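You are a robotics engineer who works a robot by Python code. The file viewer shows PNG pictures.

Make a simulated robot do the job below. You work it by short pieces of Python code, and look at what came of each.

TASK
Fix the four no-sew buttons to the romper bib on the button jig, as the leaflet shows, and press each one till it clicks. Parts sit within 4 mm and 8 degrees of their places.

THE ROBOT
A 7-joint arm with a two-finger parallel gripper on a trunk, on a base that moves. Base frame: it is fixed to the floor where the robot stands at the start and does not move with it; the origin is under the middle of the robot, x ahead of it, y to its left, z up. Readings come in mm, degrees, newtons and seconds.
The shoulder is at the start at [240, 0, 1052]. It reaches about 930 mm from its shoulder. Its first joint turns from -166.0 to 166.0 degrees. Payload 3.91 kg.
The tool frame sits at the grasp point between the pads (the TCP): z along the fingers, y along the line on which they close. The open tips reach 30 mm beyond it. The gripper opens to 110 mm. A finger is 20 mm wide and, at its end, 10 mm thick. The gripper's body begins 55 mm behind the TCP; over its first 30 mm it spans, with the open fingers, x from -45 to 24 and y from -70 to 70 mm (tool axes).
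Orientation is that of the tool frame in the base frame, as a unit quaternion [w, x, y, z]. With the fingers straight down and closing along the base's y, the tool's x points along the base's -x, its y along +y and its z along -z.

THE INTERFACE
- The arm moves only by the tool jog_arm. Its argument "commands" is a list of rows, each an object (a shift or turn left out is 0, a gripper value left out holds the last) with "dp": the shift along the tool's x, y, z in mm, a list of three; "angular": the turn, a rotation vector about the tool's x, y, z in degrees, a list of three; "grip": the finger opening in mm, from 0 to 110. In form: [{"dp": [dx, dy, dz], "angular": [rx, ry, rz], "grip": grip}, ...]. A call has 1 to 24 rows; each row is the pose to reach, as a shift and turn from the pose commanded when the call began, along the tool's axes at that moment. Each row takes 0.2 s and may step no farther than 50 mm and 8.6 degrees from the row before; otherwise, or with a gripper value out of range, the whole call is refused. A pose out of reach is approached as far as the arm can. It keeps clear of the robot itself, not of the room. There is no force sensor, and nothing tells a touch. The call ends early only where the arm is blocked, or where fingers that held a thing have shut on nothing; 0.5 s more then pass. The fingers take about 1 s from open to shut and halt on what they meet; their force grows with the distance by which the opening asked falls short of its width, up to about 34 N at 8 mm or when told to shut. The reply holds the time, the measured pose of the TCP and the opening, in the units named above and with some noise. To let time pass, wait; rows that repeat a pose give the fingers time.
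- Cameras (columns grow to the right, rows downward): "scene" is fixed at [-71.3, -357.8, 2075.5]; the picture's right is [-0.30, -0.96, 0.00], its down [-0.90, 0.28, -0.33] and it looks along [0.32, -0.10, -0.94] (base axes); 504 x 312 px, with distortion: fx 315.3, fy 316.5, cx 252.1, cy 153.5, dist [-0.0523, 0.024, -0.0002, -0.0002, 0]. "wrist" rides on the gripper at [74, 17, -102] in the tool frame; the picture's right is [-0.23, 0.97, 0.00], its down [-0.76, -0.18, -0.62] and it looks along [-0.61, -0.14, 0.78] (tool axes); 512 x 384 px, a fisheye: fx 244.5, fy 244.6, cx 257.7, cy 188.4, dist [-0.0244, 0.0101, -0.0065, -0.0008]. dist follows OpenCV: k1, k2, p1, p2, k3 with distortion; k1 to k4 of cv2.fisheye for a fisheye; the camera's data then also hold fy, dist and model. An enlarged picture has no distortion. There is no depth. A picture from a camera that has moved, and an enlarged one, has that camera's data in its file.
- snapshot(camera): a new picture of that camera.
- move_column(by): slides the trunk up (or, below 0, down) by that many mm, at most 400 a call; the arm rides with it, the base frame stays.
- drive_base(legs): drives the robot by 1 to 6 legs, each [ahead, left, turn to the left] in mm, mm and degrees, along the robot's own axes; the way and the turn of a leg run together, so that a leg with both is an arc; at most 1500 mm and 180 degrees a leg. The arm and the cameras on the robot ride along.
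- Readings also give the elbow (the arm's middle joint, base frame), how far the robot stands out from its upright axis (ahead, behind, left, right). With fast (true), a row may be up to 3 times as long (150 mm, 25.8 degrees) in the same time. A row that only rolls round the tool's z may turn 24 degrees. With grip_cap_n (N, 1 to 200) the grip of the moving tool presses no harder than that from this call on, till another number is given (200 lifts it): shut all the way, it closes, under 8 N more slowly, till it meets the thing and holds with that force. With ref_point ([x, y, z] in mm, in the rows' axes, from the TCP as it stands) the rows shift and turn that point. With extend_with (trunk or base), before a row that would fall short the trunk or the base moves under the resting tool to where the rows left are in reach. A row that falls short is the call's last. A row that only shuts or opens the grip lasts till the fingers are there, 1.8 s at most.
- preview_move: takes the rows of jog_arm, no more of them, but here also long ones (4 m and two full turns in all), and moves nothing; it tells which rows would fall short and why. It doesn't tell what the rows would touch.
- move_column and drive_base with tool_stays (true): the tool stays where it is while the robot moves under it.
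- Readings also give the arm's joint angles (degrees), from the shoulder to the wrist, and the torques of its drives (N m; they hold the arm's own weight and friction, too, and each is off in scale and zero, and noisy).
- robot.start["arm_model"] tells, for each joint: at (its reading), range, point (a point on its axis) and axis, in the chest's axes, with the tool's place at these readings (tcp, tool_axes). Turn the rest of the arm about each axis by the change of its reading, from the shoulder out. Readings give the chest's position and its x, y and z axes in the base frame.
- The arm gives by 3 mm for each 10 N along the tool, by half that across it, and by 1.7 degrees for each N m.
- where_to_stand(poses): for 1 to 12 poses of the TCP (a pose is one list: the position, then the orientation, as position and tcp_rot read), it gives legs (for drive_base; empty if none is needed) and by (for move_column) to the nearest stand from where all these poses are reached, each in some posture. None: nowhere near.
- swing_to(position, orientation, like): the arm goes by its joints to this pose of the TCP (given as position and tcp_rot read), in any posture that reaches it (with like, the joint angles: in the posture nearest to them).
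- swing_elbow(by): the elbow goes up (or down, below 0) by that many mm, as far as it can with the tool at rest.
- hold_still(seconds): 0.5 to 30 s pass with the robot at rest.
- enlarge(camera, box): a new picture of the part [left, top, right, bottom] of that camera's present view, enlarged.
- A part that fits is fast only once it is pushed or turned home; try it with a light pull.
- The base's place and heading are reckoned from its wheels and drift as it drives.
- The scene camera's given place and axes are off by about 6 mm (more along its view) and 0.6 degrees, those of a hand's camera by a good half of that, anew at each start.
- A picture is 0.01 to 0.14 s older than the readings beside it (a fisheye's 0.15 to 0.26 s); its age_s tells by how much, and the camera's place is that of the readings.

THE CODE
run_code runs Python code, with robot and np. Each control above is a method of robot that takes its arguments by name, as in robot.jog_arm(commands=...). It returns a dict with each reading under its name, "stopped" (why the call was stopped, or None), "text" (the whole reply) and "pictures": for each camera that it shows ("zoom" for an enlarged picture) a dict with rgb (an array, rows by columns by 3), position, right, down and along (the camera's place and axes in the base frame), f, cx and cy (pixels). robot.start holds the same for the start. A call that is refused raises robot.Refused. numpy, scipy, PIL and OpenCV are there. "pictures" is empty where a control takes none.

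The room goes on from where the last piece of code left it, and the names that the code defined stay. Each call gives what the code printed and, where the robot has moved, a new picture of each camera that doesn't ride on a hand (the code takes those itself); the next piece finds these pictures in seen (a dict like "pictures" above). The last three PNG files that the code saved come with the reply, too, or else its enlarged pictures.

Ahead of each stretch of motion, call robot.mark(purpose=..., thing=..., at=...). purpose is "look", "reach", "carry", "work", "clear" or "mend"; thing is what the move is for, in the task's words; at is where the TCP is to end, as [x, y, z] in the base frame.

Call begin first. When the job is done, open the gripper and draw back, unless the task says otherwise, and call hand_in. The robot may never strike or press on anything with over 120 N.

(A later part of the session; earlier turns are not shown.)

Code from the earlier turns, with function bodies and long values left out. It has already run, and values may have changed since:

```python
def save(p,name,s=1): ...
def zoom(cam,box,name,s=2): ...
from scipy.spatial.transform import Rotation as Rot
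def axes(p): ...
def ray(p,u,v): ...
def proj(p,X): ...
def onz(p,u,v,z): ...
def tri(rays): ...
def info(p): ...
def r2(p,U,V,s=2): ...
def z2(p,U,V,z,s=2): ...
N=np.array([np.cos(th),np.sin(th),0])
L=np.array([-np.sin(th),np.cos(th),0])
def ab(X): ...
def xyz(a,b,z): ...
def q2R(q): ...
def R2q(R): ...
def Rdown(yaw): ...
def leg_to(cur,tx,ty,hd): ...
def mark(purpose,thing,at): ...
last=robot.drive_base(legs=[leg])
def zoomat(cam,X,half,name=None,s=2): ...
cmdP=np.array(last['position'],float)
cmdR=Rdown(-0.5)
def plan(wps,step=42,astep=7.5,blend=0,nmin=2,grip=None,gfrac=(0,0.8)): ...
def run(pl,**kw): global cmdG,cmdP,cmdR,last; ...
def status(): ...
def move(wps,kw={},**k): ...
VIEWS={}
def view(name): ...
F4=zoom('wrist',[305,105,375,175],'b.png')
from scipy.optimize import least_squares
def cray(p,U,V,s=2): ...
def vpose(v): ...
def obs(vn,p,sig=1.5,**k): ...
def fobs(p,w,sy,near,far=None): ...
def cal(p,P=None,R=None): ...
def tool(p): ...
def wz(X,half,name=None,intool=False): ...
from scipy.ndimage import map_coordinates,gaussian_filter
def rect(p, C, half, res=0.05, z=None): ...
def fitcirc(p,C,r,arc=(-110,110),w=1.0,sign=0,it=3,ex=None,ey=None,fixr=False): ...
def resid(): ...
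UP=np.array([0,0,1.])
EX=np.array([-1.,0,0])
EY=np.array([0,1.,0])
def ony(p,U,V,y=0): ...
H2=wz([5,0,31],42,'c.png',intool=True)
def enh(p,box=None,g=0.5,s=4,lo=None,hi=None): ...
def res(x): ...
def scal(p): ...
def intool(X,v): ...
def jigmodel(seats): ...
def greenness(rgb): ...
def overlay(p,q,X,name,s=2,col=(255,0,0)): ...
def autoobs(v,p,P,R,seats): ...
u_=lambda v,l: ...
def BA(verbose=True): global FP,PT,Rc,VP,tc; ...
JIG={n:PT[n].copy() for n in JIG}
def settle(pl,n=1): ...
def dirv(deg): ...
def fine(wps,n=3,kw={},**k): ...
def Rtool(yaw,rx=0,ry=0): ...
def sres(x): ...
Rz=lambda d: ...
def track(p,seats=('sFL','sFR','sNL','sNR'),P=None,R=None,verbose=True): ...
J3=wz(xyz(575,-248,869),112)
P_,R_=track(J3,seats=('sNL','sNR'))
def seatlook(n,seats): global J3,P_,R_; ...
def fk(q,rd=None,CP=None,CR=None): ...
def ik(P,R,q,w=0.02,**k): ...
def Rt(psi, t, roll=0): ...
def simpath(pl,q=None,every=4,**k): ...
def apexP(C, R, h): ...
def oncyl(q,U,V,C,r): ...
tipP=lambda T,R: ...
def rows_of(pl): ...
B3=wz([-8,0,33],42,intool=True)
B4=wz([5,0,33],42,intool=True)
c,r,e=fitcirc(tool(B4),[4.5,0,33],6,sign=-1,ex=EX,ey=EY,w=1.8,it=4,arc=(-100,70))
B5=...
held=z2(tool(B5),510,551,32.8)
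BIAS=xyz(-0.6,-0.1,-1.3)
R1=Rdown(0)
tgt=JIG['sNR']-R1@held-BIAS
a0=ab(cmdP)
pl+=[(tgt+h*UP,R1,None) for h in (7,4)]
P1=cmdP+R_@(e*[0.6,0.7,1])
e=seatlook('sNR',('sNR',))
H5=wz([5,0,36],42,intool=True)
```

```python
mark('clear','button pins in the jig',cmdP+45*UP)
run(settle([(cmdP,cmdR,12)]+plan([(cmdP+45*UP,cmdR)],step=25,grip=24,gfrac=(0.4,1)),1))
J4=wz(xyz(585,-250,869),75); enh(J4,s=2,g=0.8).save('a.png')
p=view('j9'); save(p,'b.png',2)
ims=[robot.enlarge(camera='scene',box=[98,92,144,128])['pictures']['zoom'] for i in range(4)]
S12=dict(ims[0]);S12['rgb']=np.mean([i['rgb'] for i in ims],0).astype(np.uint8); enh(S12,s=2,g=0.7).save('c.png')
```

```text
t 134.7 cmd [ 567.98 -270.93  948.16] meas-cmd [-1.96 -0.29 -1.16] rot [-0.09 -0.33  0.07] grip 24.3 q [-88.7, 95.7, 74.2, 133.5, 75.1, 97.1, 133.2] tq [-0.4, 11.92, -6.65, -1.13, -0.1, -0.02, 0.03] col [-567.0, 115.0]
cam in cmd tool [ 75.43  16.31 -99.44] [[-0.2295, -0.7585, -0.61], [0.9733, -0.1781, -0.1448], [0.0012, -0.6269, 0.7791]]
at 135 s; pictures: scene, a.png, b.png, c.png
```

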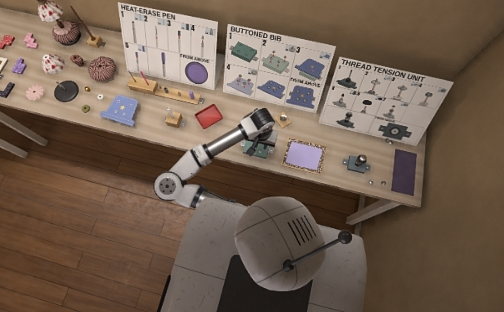

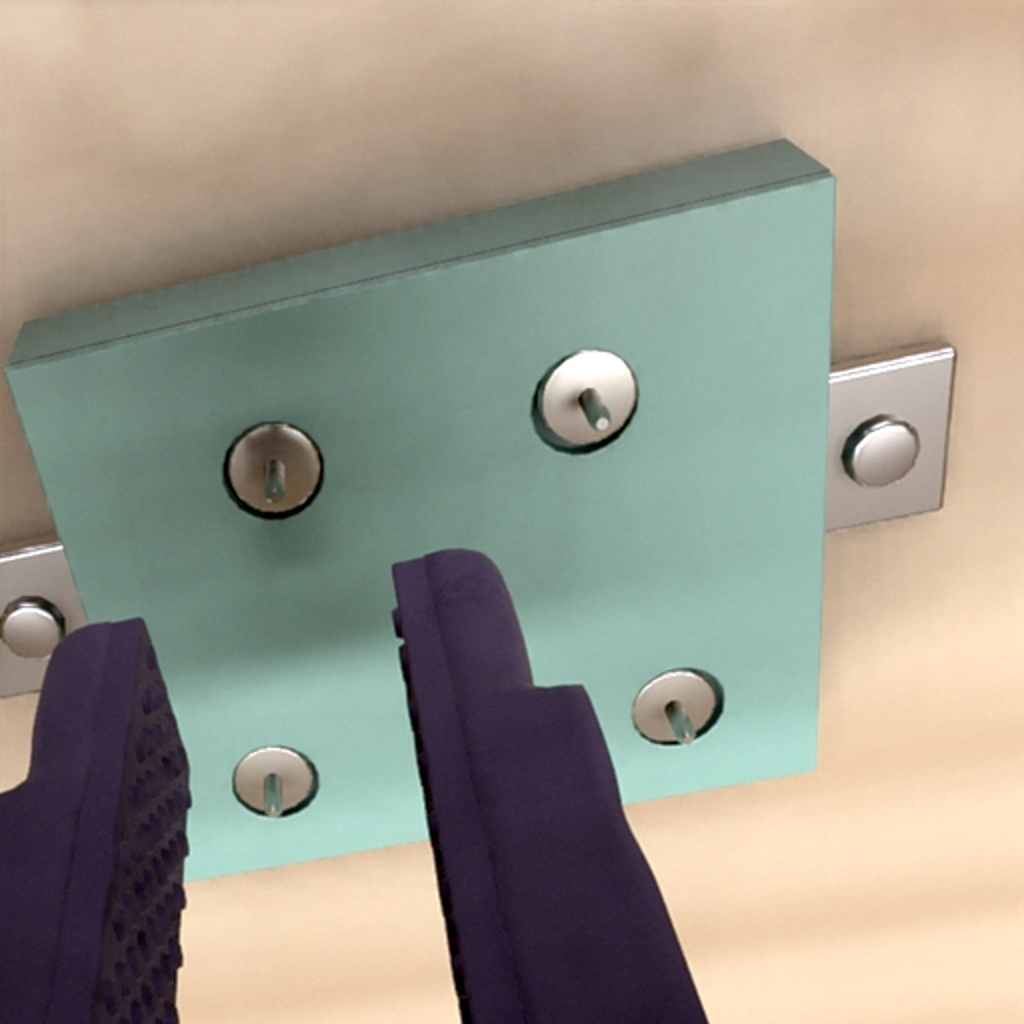

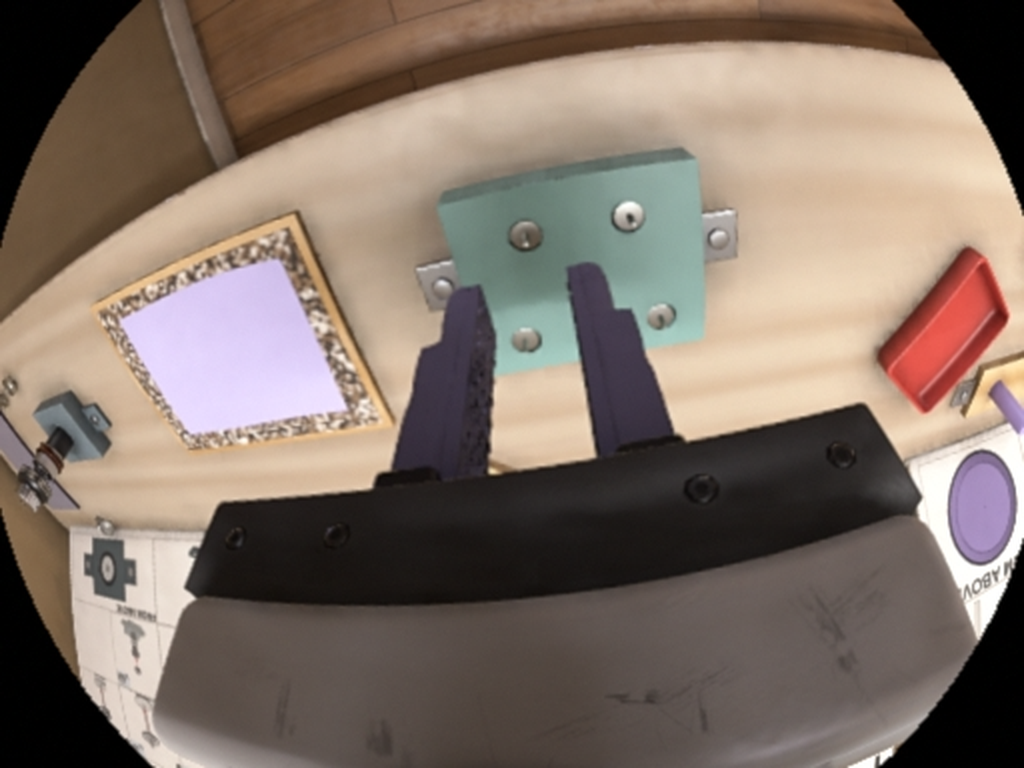

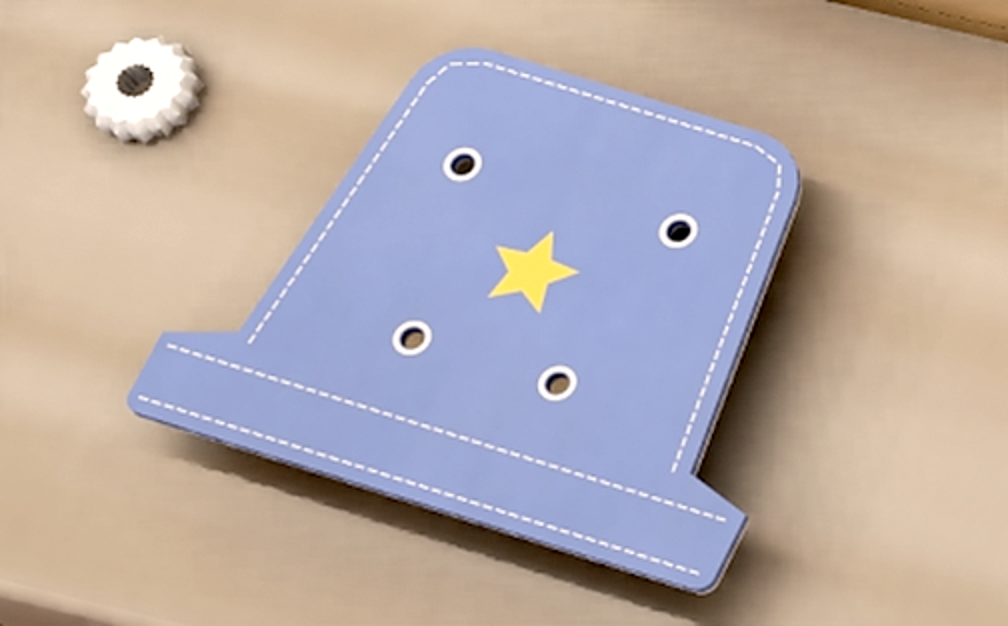

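```python
q=scal(S12)
H_=dict(FL=(462,164.5),FR=(678,230.5),NL=(412,338),NR=(557.5,383.5))
for z in (850,880,910):
    h={n:z2(q,*uv,z) for n,uv in H_.items()}
    print(z,np.linalg.norm(h['FL']-h['FR']),np.linalg.norm(h['NL']-h['NR']),np.linalg.norm(h['FL']+h['FR']-h['NL']-h['NR'])/2,ab(sum(h.values())/4))
z=875;h={n:z2(q,*uv,z) for n,uv in H_.items()};c=sum(h.values())/4;ey=h['FL']-h['FR']+h['NL']-h['NR'];ey/=np.linalg.norm(ey);ex=np.cross(ey,UP);print('yaw',np.degrees(np.arctan2(ex@L,ex@N)))
for n,uv in dict(top1=(495,50),top2=(760,129),L1=(425,70),L2=(240,332),R1=(798,185),R2=(693,474),wL=(164,333),wL2=(128,400),wR=(745,515),wR2=(716,578),b1=(140,413),b2=(695,588)).items():
    d=z2(q,*uv,z)-c; print(n,round(d@ex,1),round(d@ey,1))
print('hole',np.linalg.norm(z2(q,545,383,z)-z2(q,570,383,z)))
P_,R_=track(J4,seats=()); qq=cal(J4,P_,R_)
for n,uv in dict(sNR=(275,494),sNL=(603,424),sFR=(274,809),sFL=(686,737)).items(): print(n,ab(z2(qq,*uv,878.2)-JIG[n]))
S13=zoom('scene',[70,60,240,170],'a.png')
R=q2R(robot.start['tcp_rot']);
# finger's outer shape from the stored picture
for uv in [(400,352),(470,336),(545,355),(720,600),(872,602),(1020,790)]:
    o,d=r2(tool(F4),*uv); print((o+d*(9.7-o[0])/d[0]).round(1),end=' ')
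for uv in [(720,530),(753,715),(808,713),(830,780),(874,1020)]:
    o,d=r2(tool(H2),*uv); print((o+d*(9.7-o[0])/d[0]).round(1),end=' ')
for uv in [(601,452),(579,320)]:
    o,d=r2(tool(VIEWS['j1']['pic']),*uv); print((o+d*(9.7-o[0])/d[0]).round(1),end=' ')
```

```text
850 60.89295949278994 40.68724743477231 48.94244660101609 [618.82 366.17 850.  ]
880 59.407482099951444 39.69468627918679 47.74850072317432 [606.87 348.86 880.  ]
910 57.92200470711302 38.702125123601505 46.55455484533232 [594.92 331.55 910.  ]
yaw -4.170074149371028
top1 56.2 36.6
top2 56.6 -36.9
L1 45.4 50.8
L2 -35.8 61.2
R1 45.1 -52.8
R2 -36.0 -62.6
wL -42.0 79.0
wL2 -61.4 78.8
wR -42.1 -79.5
wR2 -59.8 -80.1
b1 -63.7 74.4
b2 -63.8 -76.4
hole 6.187785779744104
track n 125 med 0.039 corr [ 1.26  0.07 -3.21 -0.   -0.    0.11] true-cmd [-0.49 -0.06 -4.9 ]
sNR [-0.64  0.45  8.96]
sNL [-0.53  0.66  8.97]
sFR [-1.49  0.29  8.95]
sFL [-1.03 -0.82  8.96]
[ 9.7 44.4 30.2] [ 9.7 47.7 30.4] [ 9.7 50.1 26.9] [ 9.7 50.   3.3] [ 9.7 54.9  1. ] [  9.7  54.8 -12.7] [ 9.7 10.9 18.2] [ 9.7 11.1  1.8] [ 9.7 13.4  1.1] [ 9.7 13.8 -4.2] [  9.7  13.7 -20. ] [  9.7  13.2 -42.6] [ 9.7 13.5  0.5]
at 135 s; pictures: a.png
```

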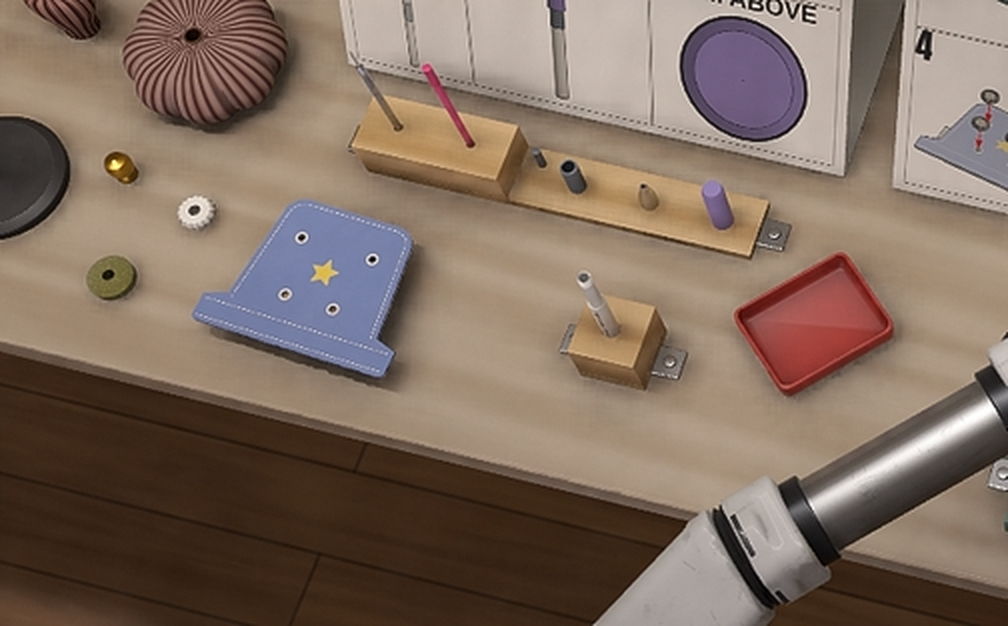

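```python
q=scal(S13)
def height(q,base,zb,top):
    B=z2(q,*base,zb); X,e=tri([(B,UP),r2(q,*top)]); return ab(B),X[2].round(1),round(e[0],1)
print('block',height(q,(647,389),850,(646,360)))
print('rack',height(q,(508,204),850,(497,178)))
print('pen',height(q,(612,333),885,(585,277)));print('pink',height(q,(470,144),885,(427,65)));print('refill',height(q,(398,128),885,(352,52)))
mark('reach','romper bib',xyz(651,353,890))
b0=dict(last)
last=robot.drive_base(legs=[[0,230,0]]); print(last['text'])
def rebase(b0):
    global cmdP,cmdR
    x0,y0,h0=b0['robot x, y, heading'];x1,y1,h1=last['robot x, y, heading']; dR=Rz(h1-h0)
    cmdP=np.array([x1,y1,0])+dR@(cmdP-np.array([x0,y0,0])); cmdR=dR@cmdR; status()
rebase(b0)
p=view('w1'); save(p,'a.png',2)
```

```text
block (array([588.15,  91.25, 850.  ]), np.float64(892.3), 4.6)
rack (array([713.2 , 248.35, 850.  ]), np.float64(887.0), 1.3)
pen (array([612.16, 118.72, 885.  ]), np.float64(972.2), 0.9)
pink (array([739.4, 278.3, 885. ]), np.float64(989.1), 0.8)
refill (array([739.27, 337.74, 885.  ]), np.float64(984.2), 0.7)
clock: 137.0
position: [469.8, -324.4, 946.6]
tcp_rot: [0.002, 0.27, 0.963, -0.001]
grip_width: 24.3
joint angles: [-88.7, 95.7, 74.3, 133.5, 75.1, 97.1, 133.2]
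joint torques: [-0.89, 12.32, -6.53, -1.0, -0.11, -0.1, -0.06]
elbow: [363.0, 16.6, 1097.6]
trunk travel left (down, up): [-567.0, 115.0]
robot x, y, heading: [-65.7, -137.9, -31.5]
stands out: [603.0, 340.0, 427.0, 340.0]
chest position: [55.2, -212.2, 1051.6]
chest axes: [[0.8514, -0.5244, 0.0], [0.5244, 0.8514, -0.0009], [0.0005, 0.0007, 1.0]]
t 137.0 cmd [569.03 -30.61 948.16] meas-cmd [ 0.9  -3.01 -1.56] rot [ 0.05 -0.25  0.37] grip 24.3 q [-88.7, 95.7, 74.3, 133.5, 75.1, 97.1, 133.2] tq [-0.89, 12.32, -6.53, -1.0, -0.11, -0.1, -0.06] col [-567.0, 115.0]
cam in cmd tool [ 74.01  13.76 -99.64] [[-0.2335, -0.7592, -0.6076], [0.9724, -0.1804, -0.1482], [0.0029, -0.6254, 0.7803]]
at 137 s; pictures: scene, a.png
```

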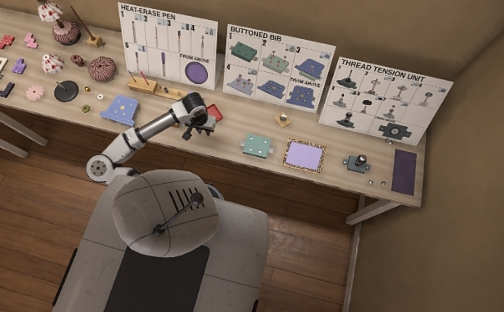

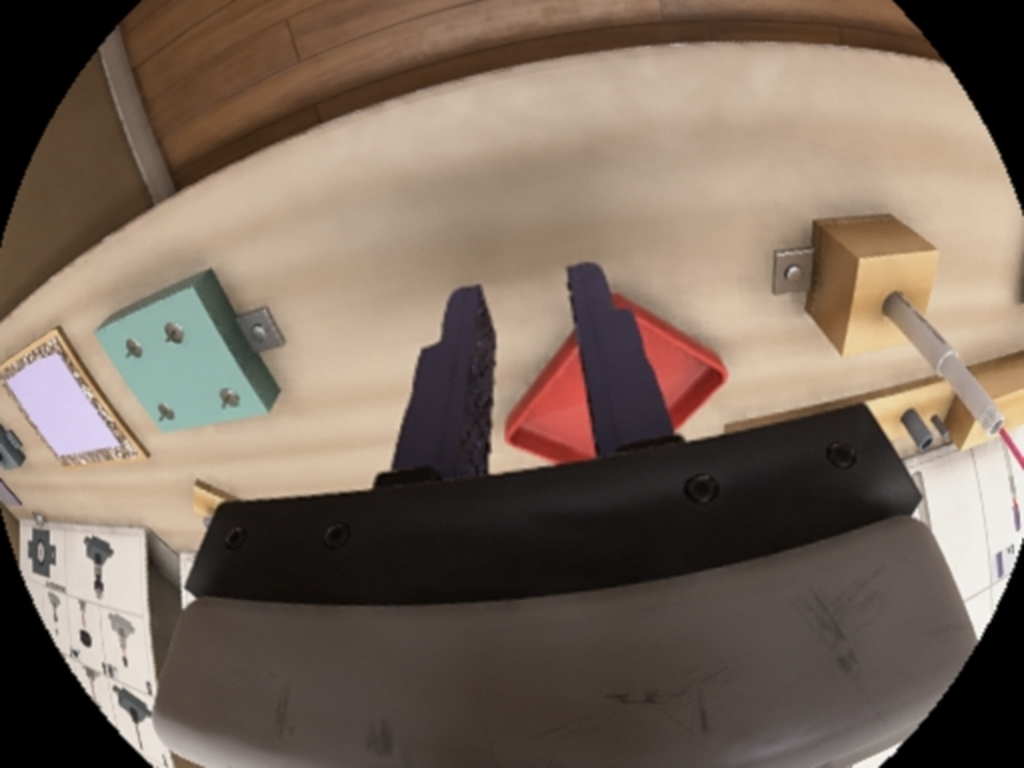

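```python
cmdP=cmdP+xyz(1.5,-2.9,-0.3); cmdR=Rdown(0)
J5=wz(xyz(585,-250,869),55); P_,R_=track(J5,seats=()); overlay(J5,cal(J5,P_,R_),jigmodel(['sFL','sFR','sNL','sNR'])[0],'c.png')
R1=Rdown(-4)
pl=plan([(xyz(575,-15,1040),cmdR),(xyz(610,200,1045),Rdown(-2)),(xyz(648,345,1010),R1),(xyz(655,353,935),R1)],step=44,blend=20,grip=110)
simpath(pl,every=3); t=robot.preview_move(commands=rows_of(pl))['text']; print(t)
```

```text
track n 77 med 0.3 corr [ 0.  0. -0.  0.  0. -0.] true-cmd [-1.03 -0.72 -1.57]
0 [-89.  97.  73. 132.  73.  98. 134.] 0.0 elbow [ 301.  202. 1103.]
3 [-90. 101.  64. 122.  66. 106. 143.] 0.0 elbow [ 288.  198. 1133.]
6 [-94.  98.  67. 106.  75. 110. 165.] 0.0 elbow [ 269.  202. 1118.]
7 [-92.  95.  65.  99.  81. 114. 171.] 1.0 elbow [ 279.  205. 1097.]
8 [-91.  94.  65.  94.  85. 114. 171.] 20.5 elbow [ 285.  205. 1091.]
9 [-90.  92.  65.  89.  90. 114. 171.] 39.9 elbow [ 294.  205. 1081.]
10 [-91.  96.  71.  86.  90. 107. 171.] 58.7 elbow [ 289.  203. 1102.]
11 [-91. 100.  78.  83.  90.  99. 171.] 74.4 elbow [ 287.  200. 1120.]
12 [-91. 102.  85.  83.  90.  91. 171.] 78.0 elbow [ 287.  199. 1126.]
13 [-91. 102.  91.  84.  90.  86. 171.] 77.0 elbow [ 288.  199. 1127.]
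14 [-91. 102.  93.  84.  90.  84. 171.] 76.6 elbow [ 289.  199. 1127.]
would fall short: row 9, 10, 11, 12, 13, 14, 15 (row 9: joint 6, 7 at its end (1 is at the shoulder); short by 33.0 mm and 1.0 degrees; another posture of the arm reaches the last pose; with extend_with the robot looks for a place from which the rows are in reach)
at 137 s; pictures: scene, c.png
```

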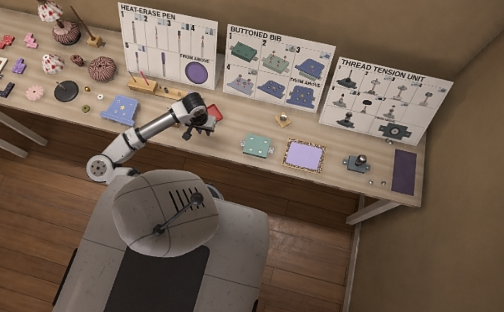

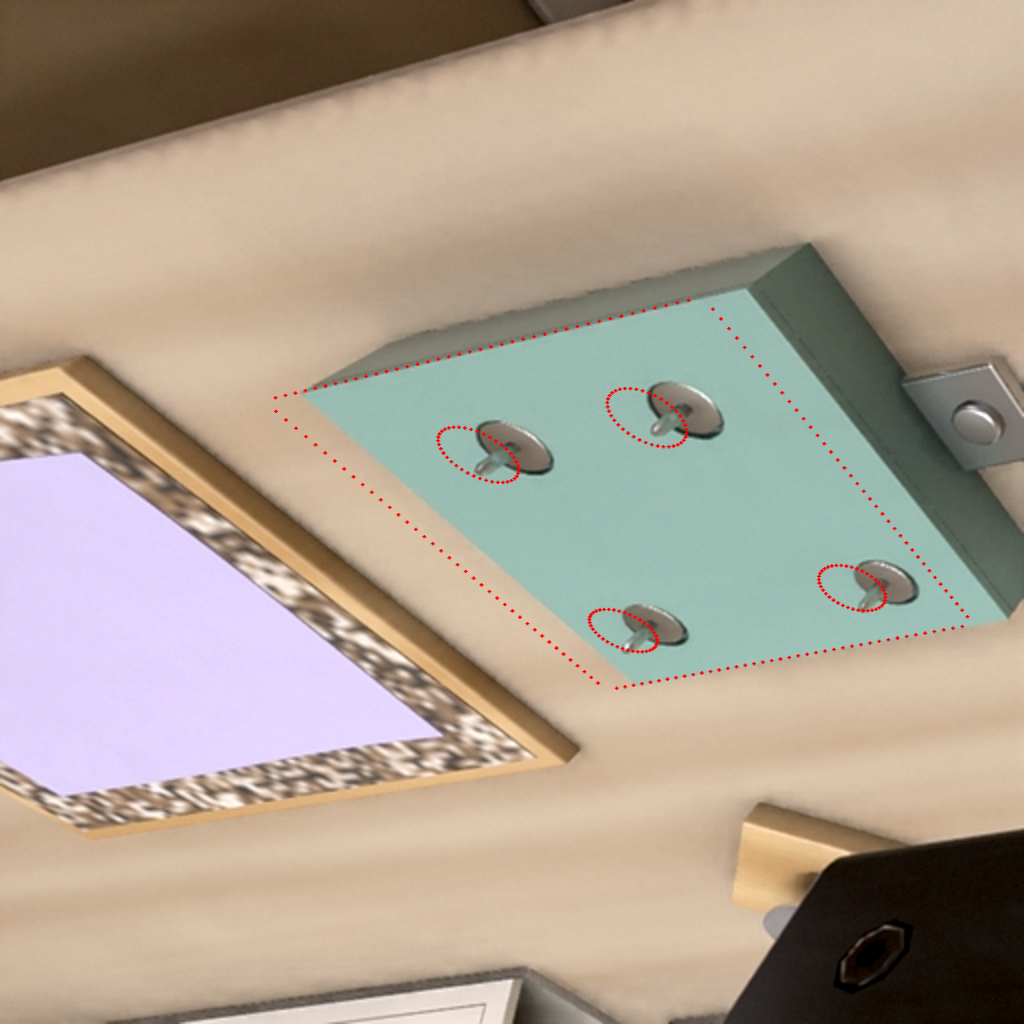

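```python
move([(xyz(590,-20,1040),Rdown(-3))],step=40,grip=110)
b0=dict(last); last=robot.drive_base(legs=[[0,290,0]]); print(last['text']); rebase(b0)
p=view('w2'); save(p,'a.png',2)
pl=plan([(xyz(645,352,1005),R1),(xyz(655,362,945),R1)],step=40,blend=15)
simpath(pl,every=3); t=robot.preview_move(commands=rows_of(pl))['text']; print(t)
```

```text
t 138.7 cmd [ 590.  -20. 1040.] meas-cmd [-1.03 -1.24 -0.2 ] rot [ 0.08 -0.14  0.08] grip 109.6 q [-87.5, 104.7, 65.5, 122.9, 63.9, 101.2, 141.5] tq [-1.06, 12.47, -6.63, -2.41, 0.04, -0.18, -0.08] col [-567.0, 115.0]
clock: 141.6
position: [644.1, -74.7, 1039.9]
tcp_rot: [0.001, 0.295, 0.955, -0.001]
grip_width: 109.6
joint angles: [-87.5, 104.7, 65.5, 122.9, 63.9, 101.2, 141.5]
joint torques: [-0.84, 13.12, -6.92, -1.95, 0.07, -0.06, -0.07]
elbow: [511.7, 250.8, 1157.8]
trunk travel left (down, up): [-567.0, 115.0]
robot x, y, heading: [83.3, 107.6, -31.7]
stands out: [622.0, 340.0, 417.0, 340.0]
chest position: [205.7, 36.5, 1051.7]
chest axes: [[0.8512, -0.5248, 0.0], [0.5248, 0.8512, 0.0003], [-0.0002, -0.0003, 1.0]]
t 141.6 cmd [ 590.57  265.81 1040.  ] meas-cmd [-1.16  4.47 -0.1 ] rot [ 0.08 -0.14 -0.12] grip 109.6 q [-87.5, 104.7, 65.5, 122.9, 63.9, 101.2, 141.5] tq [-0.84, 13.12, -6.92, -1.95, 0.07, -0.06, -0.07] col [-567.0, 115.0]
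cam in cmd tool [  76.63   20.71 -101.6 ] [[-0.2272, -0.7593, -0.6097], [0.9738, -0.1757, -0.1441], [0.0023, -0.6265, 0.7794]]
0 [-87. 105.  66. 122.  65. 101. 142.] 0.0 elbow [ 310.  479. 1157.]
3 [-86. 101.  73. 111.  73. 101. 155.] 0.0 elbow [ 317.  485. 1131.]
6 [-86.  97.  80. 111.  80.  97. 157.] 0.0 elbow [ 320.  490. 1100.]
every row is in reach
at 142 s; pictures: scene, a.png
```

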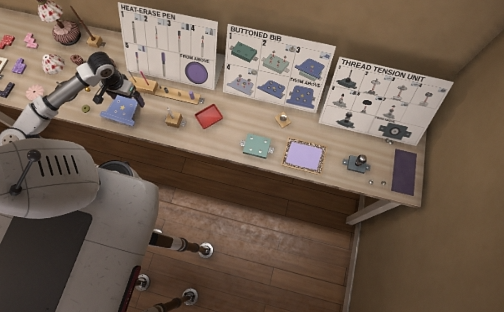

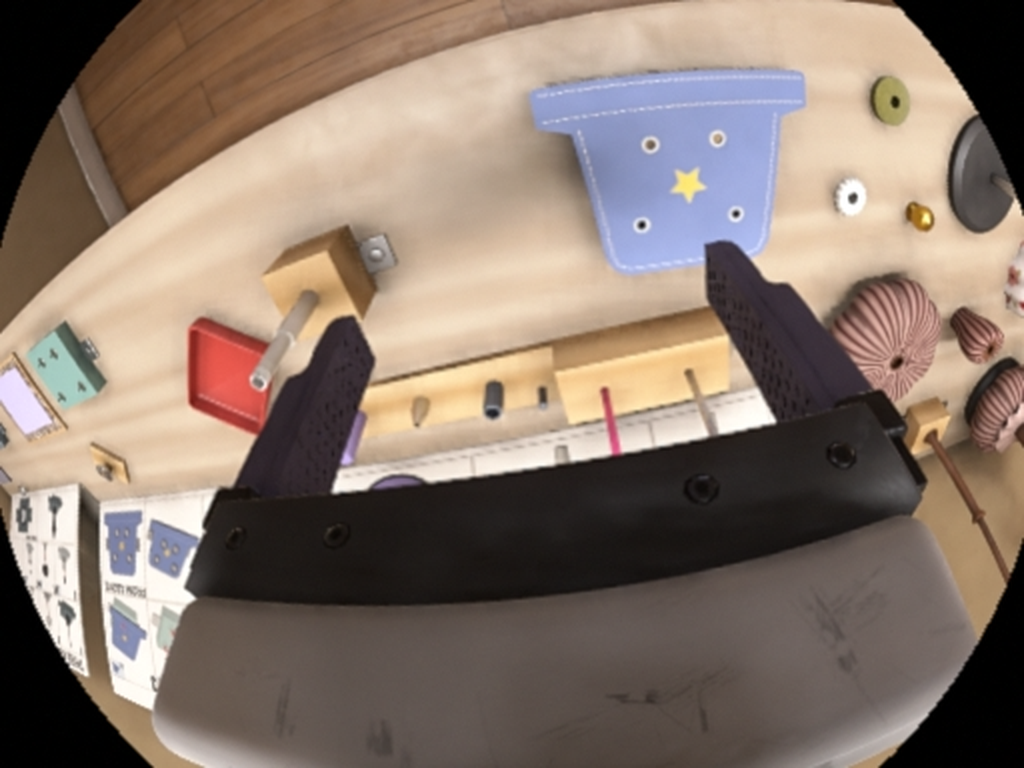

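```python
cmdP=cmdP+xyz(-0.1,5.7,0); cmdR=Rdown(-3); VIEWS['w2']['P']=cmdP.copy(); VIEWS['w2']['R']=cmdR.copy()
N1=wz(xyz(610,365,868),78); enh(N1,s=2,g=0.9).save('a.png'); N1q=cal(N1)
J6=wz(xyz(585,-240,869),26); enh(J6,s=2,g=0.9).save('b.png'); J6q=cal(J6)
```

```text
at 142 s; pictures: a.png, b.png
```

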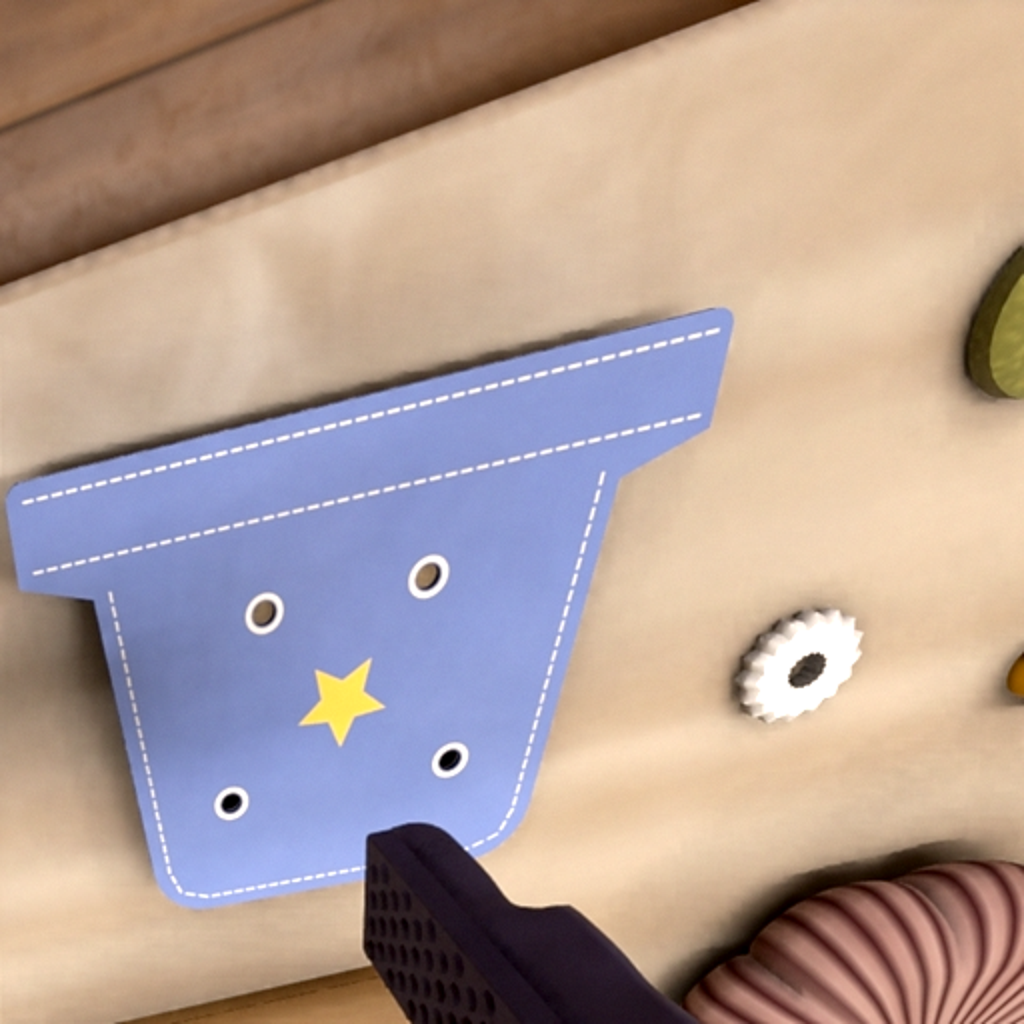

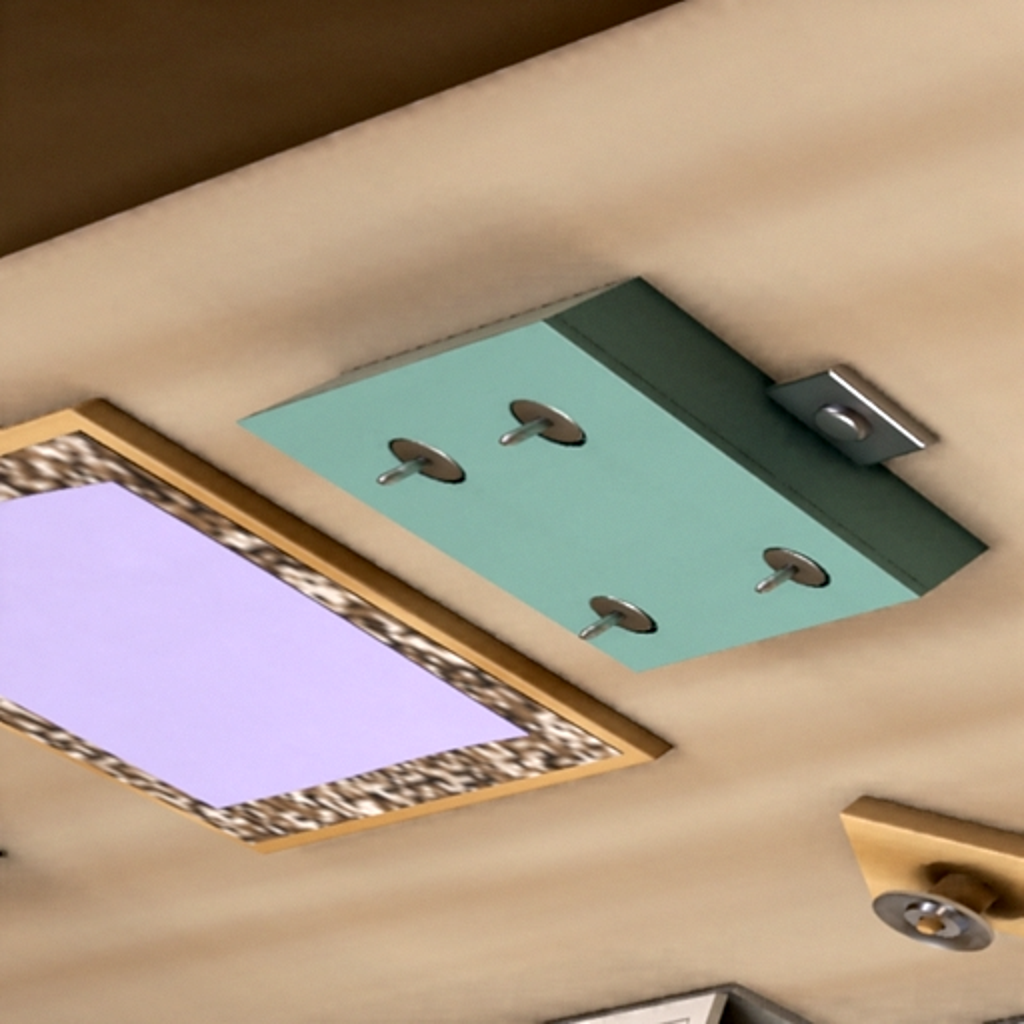

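```python
for n,uv in dict(jNR=(237,422),jNL=(541,320),jFL=(920,598),jFR=(636,672)).items(): print(n,ab(z2(J6q,*uv,869.3)-JIG[n]))
HM=dict(FL=[24,30,0],FR=[24,-30,0],NL=[-24,20,0],NR=[-24,-20,0])
def bibfit(q,uvs,P0_,R0_,tiltsig=0.1):
    def res(x):
        R=Rot.from_rotvec(x[3:],degrees=True).as_matrix()@R0_
        X=np.array([P0_+x[:3]+R@np.array(HM[n],float) for n in uvs]); return np.r_[((proj(q,X)+.5)*2-.5-np.array(list(uvs.values()))).ravel()/.5,x[3:5]/tiltsig]
    s=least_squares(res,np.zeros(6)); R=Rot.from_rotvec(s.x[3:],degrees=True).as_matrix()@R0_; P=P0_+s.x[:3]
    print('bib',ab(P),'yaw',round(np.degrees(np.arctan2(R[:,0]@L,R[:,0]@N)),2),'pitch,roll',np.degrees(np.arcsin(R[2,:2])),'res',abs(s.fun).max().round(2)); return P,R
RB0=np.array([N,L,UP]).T
BP,BR=bibfit(N1q,dict(NR=(265,613),NL=(428.5,576.5),FR=(232,803),FL=(450,759.5)),xyz(610,360,868),RB0)
for uv in [(95,600),(152,867),(620,478),(528,805),(20,482),(720,307),(205,909)]: print(BR.T@(z2(N1q,*uv,BP[2])-BP))
byaw=np.degrees(np.arctan2(BR[:,0]@L,BR[:,0]@N)); R1=Rdown(byaw); G=BP+44*BR[:,0]
mark('reach','romper bib',G+22*UP)
fine([(G+135*UP-12*N-10*L,R1),(G+50*UP,R1)],step=40,blend=15)
p=view('n2'); save(p,'a.png',2)
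N2=wz(BP,95); enh(N2,s=2,g=0.9).save('b.png')
```

```text
jNR [-2.07  5.4   0.05]
jNL [-2.11  5.47  0.05]
jFL [-1.31  4.75  0.05]
jFR [-2.05  4.59  0.06]
bib [609.72 360.53 875.37] yaw -4.5 pitch,roll [ 0.01 -0.01] res 0.47
[-35.86 -61.95  -0.01]
[ 39.01 -54.27  -0.02]
[-35.98  62.04   0.02]
[42.05 53.28  0.01]
[-64.23 -76.12  -0.01]
[-64.1   76.32   0.03]
[ 56.25 -39.41  -0.02]
t 143.7 cmd [653.59 357.08 925.38] meas-cmd [-1.21 -2.26  0.52] rot [-0.04 -0.11 -0.01] grip 109.6 q [-85.7, 94.6, 81.1, 112.6, 82.3, 96.2, 156.5] tq [-1.16, 15.39, -8.38, -0.24, -0.05, -0.08, -0.16] col [-567.0, 115.0]
cam in cmd tool [  74.23   15.8  -102.82] [[-0.2297, -0.759, -0.6093], [0.9733, -0.1802, -0.1425], [-0.0016, -0.6257, 0.7801]]
at 144 s; pictures: scene, a.png, b.png
```

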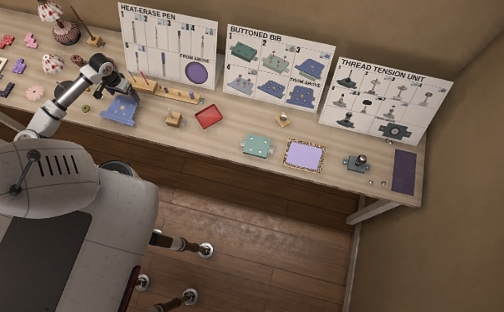

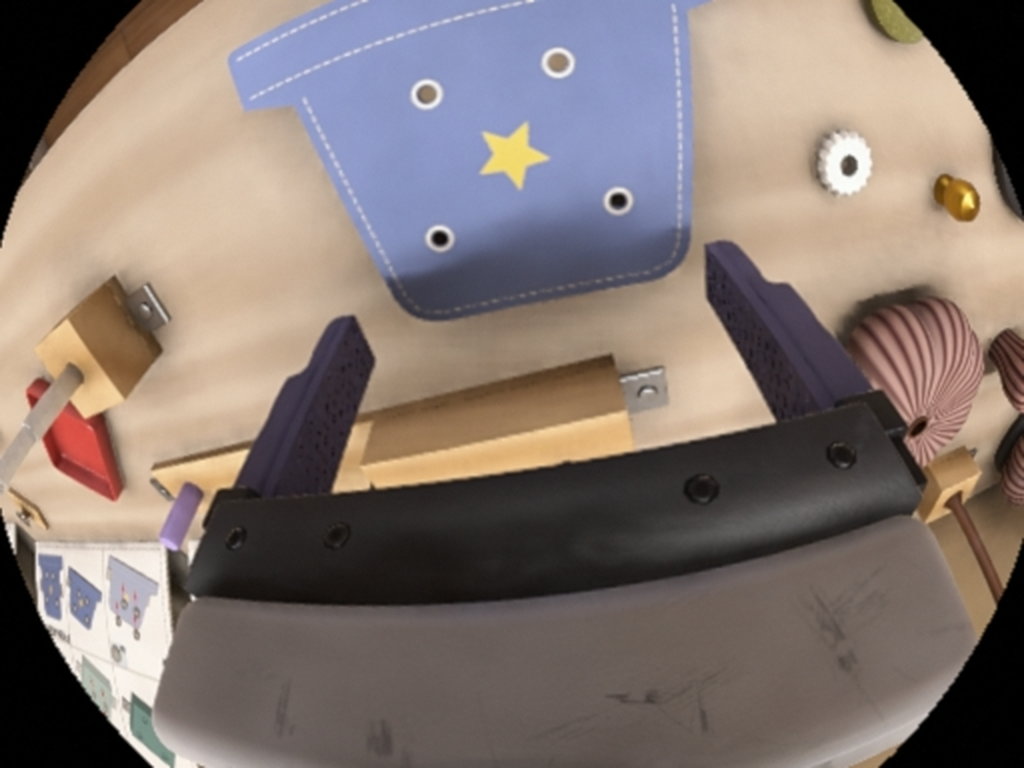

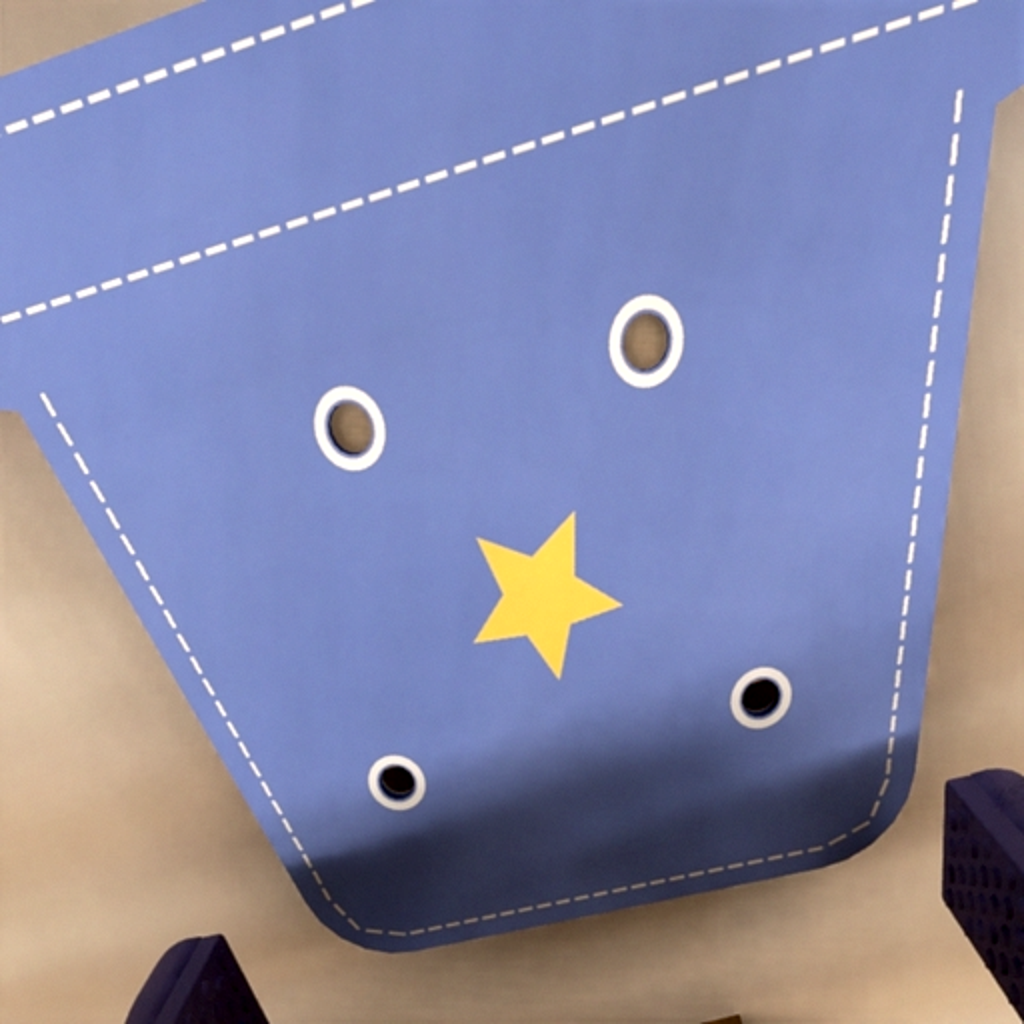

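```python
def bibauto(q,P0_,R0_,names=('FL','FR','NL','NR'),w=1.5,tiltsig=0.1):
    uvs={}
    for n in names:
        C,r,e=fitcirc(q,P0_+R0_@np.array(HM[n],float),4.9,arc=(-180,180),sign=-1,w=w,it=4,ex=R0_[:,0],ey=R0_[:,1]); uvs[n]=(proj(q,C)[0]+.5)*2-.5
        if e>0.06 or abs(r-4.9)>0.4: print('  doubtful',n,r,e)
    return bibfit(q,uvs,P0_,R0_,tiltsig)
q=cal(N2,cmdP,cmdR)
BP,BR=bibfit(q,dict(NR=(350,428.5),NL=(647,341),FR=(397,782.5),FL=(761,698)),BP,BR,1)
BP,BR=bibauto(q,BP,BR,tiltsig=1)
print(fitcirc(q,BP+BR@np.array(HM['NL'],float),3.2,arc=(-180,180),sign=1,w=.6)[1:])
a=N2['rgb'].astype(float); blue=gaussian_filter((a[...,2]-a[...,0])/(a.sum(2)+20),0.7)
for x in (-30,0,20,30,34,36,38,40,42,44,46,48,50,52,54):
    o=[]
    for sg in (1,-1):
        y=sg*np.linspace(40,66,521); uv=proj(q,BP+x*BR[:,0]+y[:,None]*BR[:,1]); I=map_coordinates(blue,[uv[:,1],uv[:,0]],order=3,mode='nearest'); o.append(y[np.gradient(I).argmin()].round(1))
    print(x,o,round(o[0]-o[1],1))
print('TCP in bib',BR.T@(cmdP-BP))
```

```text
bib [610.34 364.56 874.72] yaw -4.37 pitch,roll [-0.22  0.01] res 0.6
bib [610.38 364.43 874.59] yaw -4.34 pitch,roll [-0.14  0.01] res 0.17
(np.float64(3.2545150334912605), 0.02628805226081754)
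-30 [np.float64(61.3), np.float64(-61.2)] 122.5
0 [np.float64(58.1), np.float64(-58.0)] 116.1
20 [np.float64(55.8), np.float64(-55.9)] 111.7
30 [np.float64(54.8), np.float64(-54.8)] 109.6
34 [np.float64(54.4), np.float64(-54.2)] 108.6
36 [np.float64(54.0), np.float64(-53.8)] 107.8
38 [np.float64(53.8), np.float64(-53.6)] 107.4
40 [np.float64(53.6), np.float64(-53.4)] 107.0
42 [np.float64(53.3), np.float64(-53.0)] 106.3
44 [np.float64(52.8), np.float64(-52.6)] 105.4
46 [np.float64(52.2), np.float64(-52.0)] 104.2
48 [np.float64(51.0), np.float64(-50.8)] 101.8
50 [np.float64(49.6), np.float64(-49.6)] 99.2
52 [np.float64(47.4), np.float64(-47.1)] 94.5
54 [np.float64(44.0), np.float64(-44.0)] 88.0
TCP in bib [43.52 -4.06 50.89]
at 144 s; pictures: none, as the robot has not moved
```

```python
R1=Rdown(-4.35)
P1=BP+57.5*BR[:,0]+23.5*UP-1.0*L
fine([(P1+14*UP,R1),(P1,R1),(P1-4*BR[:,0],R1)],step=10,blend=2,grip=110)
N3=wz(BP,105); q=cal(N3,cmdP,cmdR); BP,BR=bibauto(q,BP,BR,w=2.5); print('TCP in bib',BR.T@(cmdP-BP))
save(view('n3'),'a.png',2)
```

```text
t 145.6 cmd [663.72 359.38 897.96] meas-cmd [ 1.26 -0.66  0.74] rot [-0.04 -0.11  0.15] grip 109.6 q [-84.6, 92.7, 84.3, 111.1, 85.5, 94.2, 157.3] tq [-0.41, 15.69, -8.3, 0.17, 0.02, -0.1, 0.0] col [-567.0, 115.0]
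bib [609.51 362.83 875.96] yaw -4.2 pitch,roll [-0.14  0.  ] res 0.22
TCP in bib [54.27  0.53 22.14]
cam in cmd tool [  74.54   17.08 -102.14] [[-0.229, -0.7607, -0.6074], [0.9734, -0.1786, -0.1433], [0.0005, -0.6241, 0.7814]]
at 146 s; pictures: scene, a.png
```

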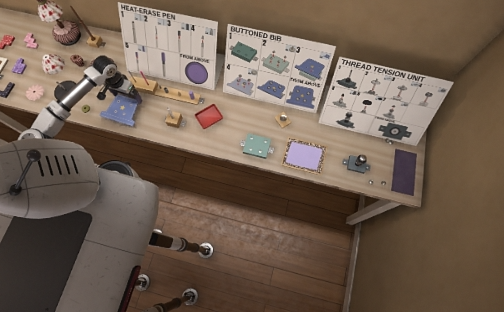

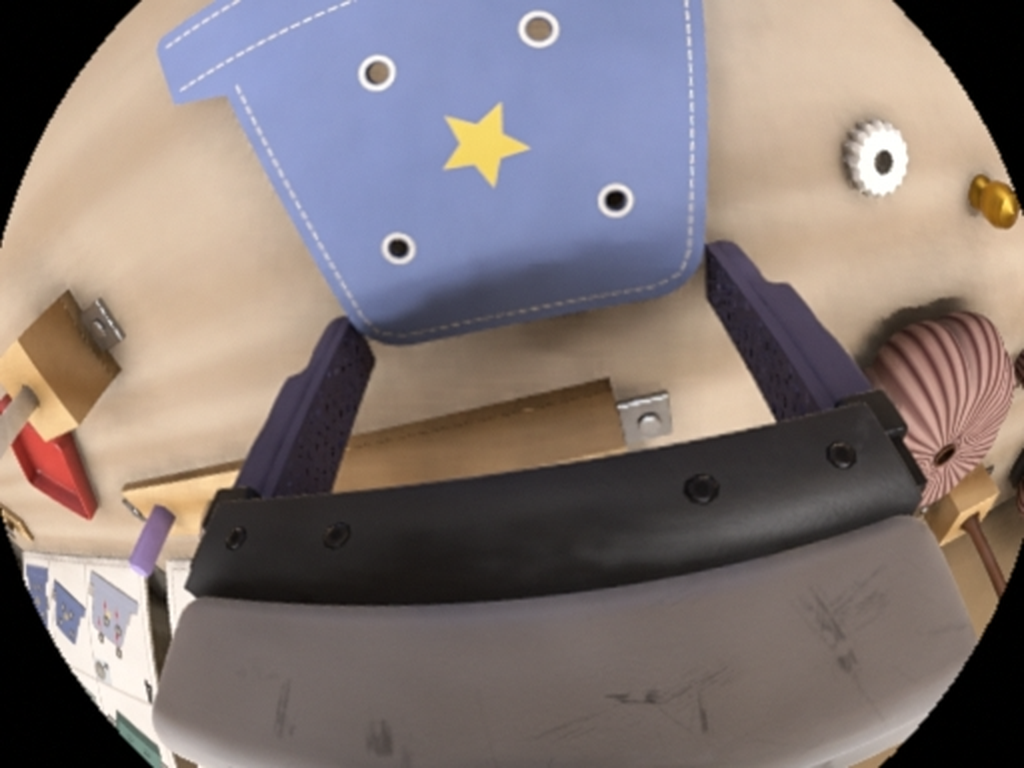

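```python
P1=cmdP-8.5*BR[:,0]-0.4*BR[:,1]+0.7*UP
run(settle(plan([(P1,cmdR)],step=4),1)+[(P1,cmdR,102.5),(P1,cmdR,None)])
N3=wz(BP,105); q=cal(N3,cmdP,cmdR); BP,BR=bibauto(q,BP,BR,w=2.5,tiltsig=3); print('TCP in bib',BR.T@(cmdP-BP))
def inhand(): 
    global BPt,BRt
    BPt=cmdR.T@(BP-cmdP);BRt=cmdR.T@BR
inhand()
mark('carry','romper bib onto the pins in the jig',xyz(633,-246,895))
fine([(cmdP+9*UP,cmdR)],step=4,n=3)
N3=wz(BPt,105,intool=True); q=cal(N3,cmdP,cmdR); BP,BR=bibauto(q,cmdP+cmdR@BPt,cmdR@BRt,w=2.5,tiltsig=5); print('TCP in bib',BR.T@(cmdP-BP))
save(view('n4'),'a.png',2)
```

```text
t 147.5 cmd [655.22 359.6  898.68] meas-cmd [-0.32 -0.45 -0.88] rot [ 0.04 -0.25  0.15] grip 106.8 q [-86.0, 92.7, 84.1, 112.9, 85.2, 94.2, 157.0] tq [-0.95, 14.77, -8.55, 0.09, 0.04, -0.09, 0.02] col [-567.0, 115.0]
bib [610.36 362.93 875.87] yaw -4.31 pitch,roll [-0.17 -0.26] res 0.17
TCP in bib [44.91 -0.05 22.95]
t 149.2 cmd [655.22 359.6  907.68] meas-cmd [ 0.34 -1.34 -1.18] rot [ 0.04 -0.25  0.15] grip 106.7 q [-85.9, 93.4, 83.3, 112.6, 84.4, 94.7, 157.0] tq [-0.78, 14.54, -8.75, -0.06, 0.0, -0.07, -0.13] col [-567.0, 115.0]
bib [610.37 362.91 884.87] yaw -4.31 pitch,roll [-0.14 -0.3 ] res 0.19
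TCP in bib [44.91 -0.05 22.92]
cam in cmd tool [  75.42   15.83 -100.92] [[-0.2327, -0.7587, -0.6085], [0.9726, -0.1817, -0.1453], [-0.0003, -0.6256, 0.7801]]
at 149 s; pictures: scene, a.png
```

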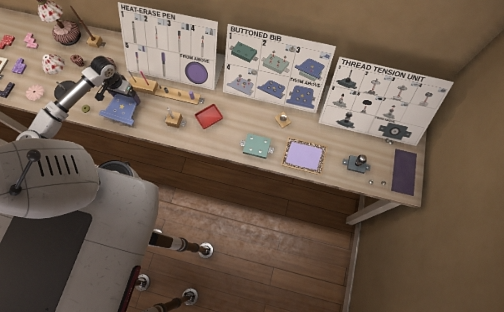

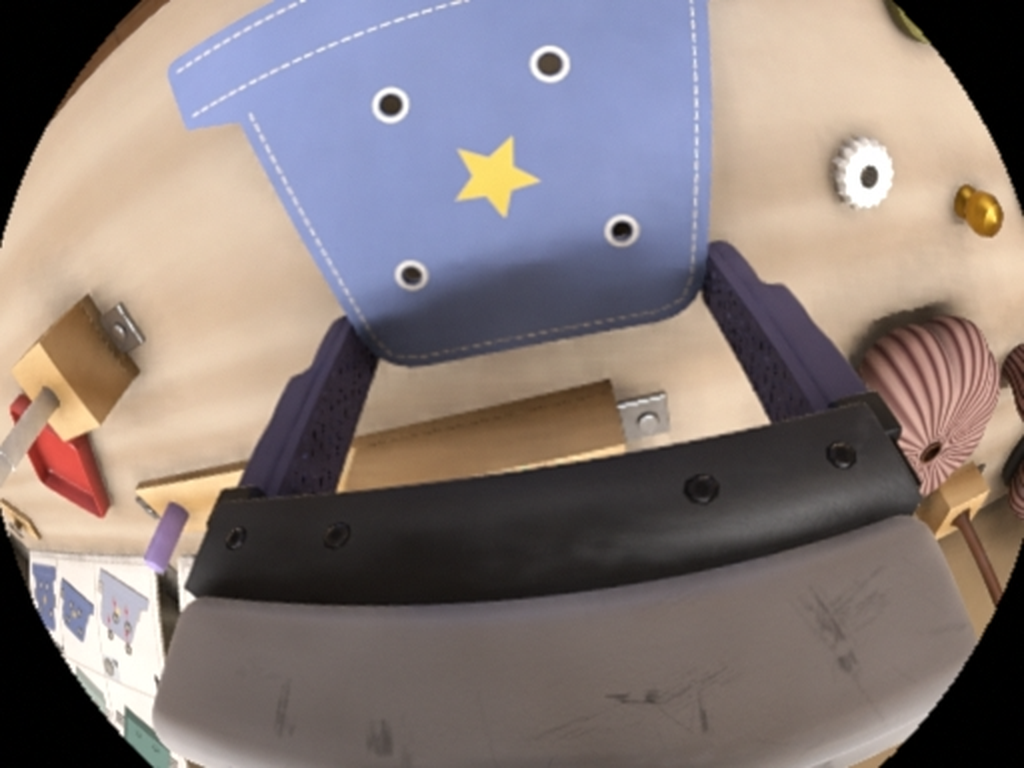

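```python
inhand()
JIG0={k:v.copy() for k,v in JIG.items()}; JIG={k:v+xyz(-2,5,0) for k,v in JIG0.items()}
R1=Rdown(0.4)
pl=plan([(xyz(648,355,1025),cmdR),(xyz(635,220,1042),Rdown(-3)),(xyz(633,10,1040),Rdown(-1)),(xyz(633,-85,965),R1)],step=34,blend=20)
print(len(pl)); t=robot.preview_move(commands=rows_of(pl))['text']; print(t)
if 'every row' in t:
    run(settle(pl,3))
    N3=wz(BPt,105,intool=True); q=cal(N3,cmdP,cmdR); BP,BR=bibauto(q,cmdP+cmdR@BPt,cmdR@BRt,w=2.5,tiltsig=5); print('TCP in bib',BR.T@(cmdP-BP))
    save(view('n5'),'a.png',2)
    J5=wz(xyz(585,-246,869),62); P_,R_=track(J5,seats=()); overlay(J5,cal(J5,P_,R_),jigmodel(['sFL','sFR','sNL','sNR'])[0],'c.png')
```

```text
20
every row is in reach
t 153.9 cmd [633. -85. 965.] meas-cmd [-2.28  1.13  0.5 ] rot [ 0.44 -0.12  0.25] grip 106.8 q [-29.5, 108.4, 83.6, 114.2, 70.8, 87.8, 94.0] tq [-1.43, 12.95, -7.89, -1.96, -0.1, -0.04, 0.01] col [-567.0, 115.0]
bib [588.07 -85.42 942.2 ] yaw 0.44 pitch,roll [-0.12 -0.29] res 0.16
TCP in bib [44.88 -0.04 22.9 ]
cam in cmd tool [  75.85   18.82 -102.  ] [[-0.2318, -0.7597, -0.6075], [0.9727, -0.1777, -0.149], [0.0052, -0.6255, 0.7802]]
track n 147 med 0.04 corr [-3.4  -3.84 -1.57 -0.03  0.    0.19] true-cmd [-2.97 -4.13 -1.22]
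at 154 s; pictures: scene, a.png, c.png
```

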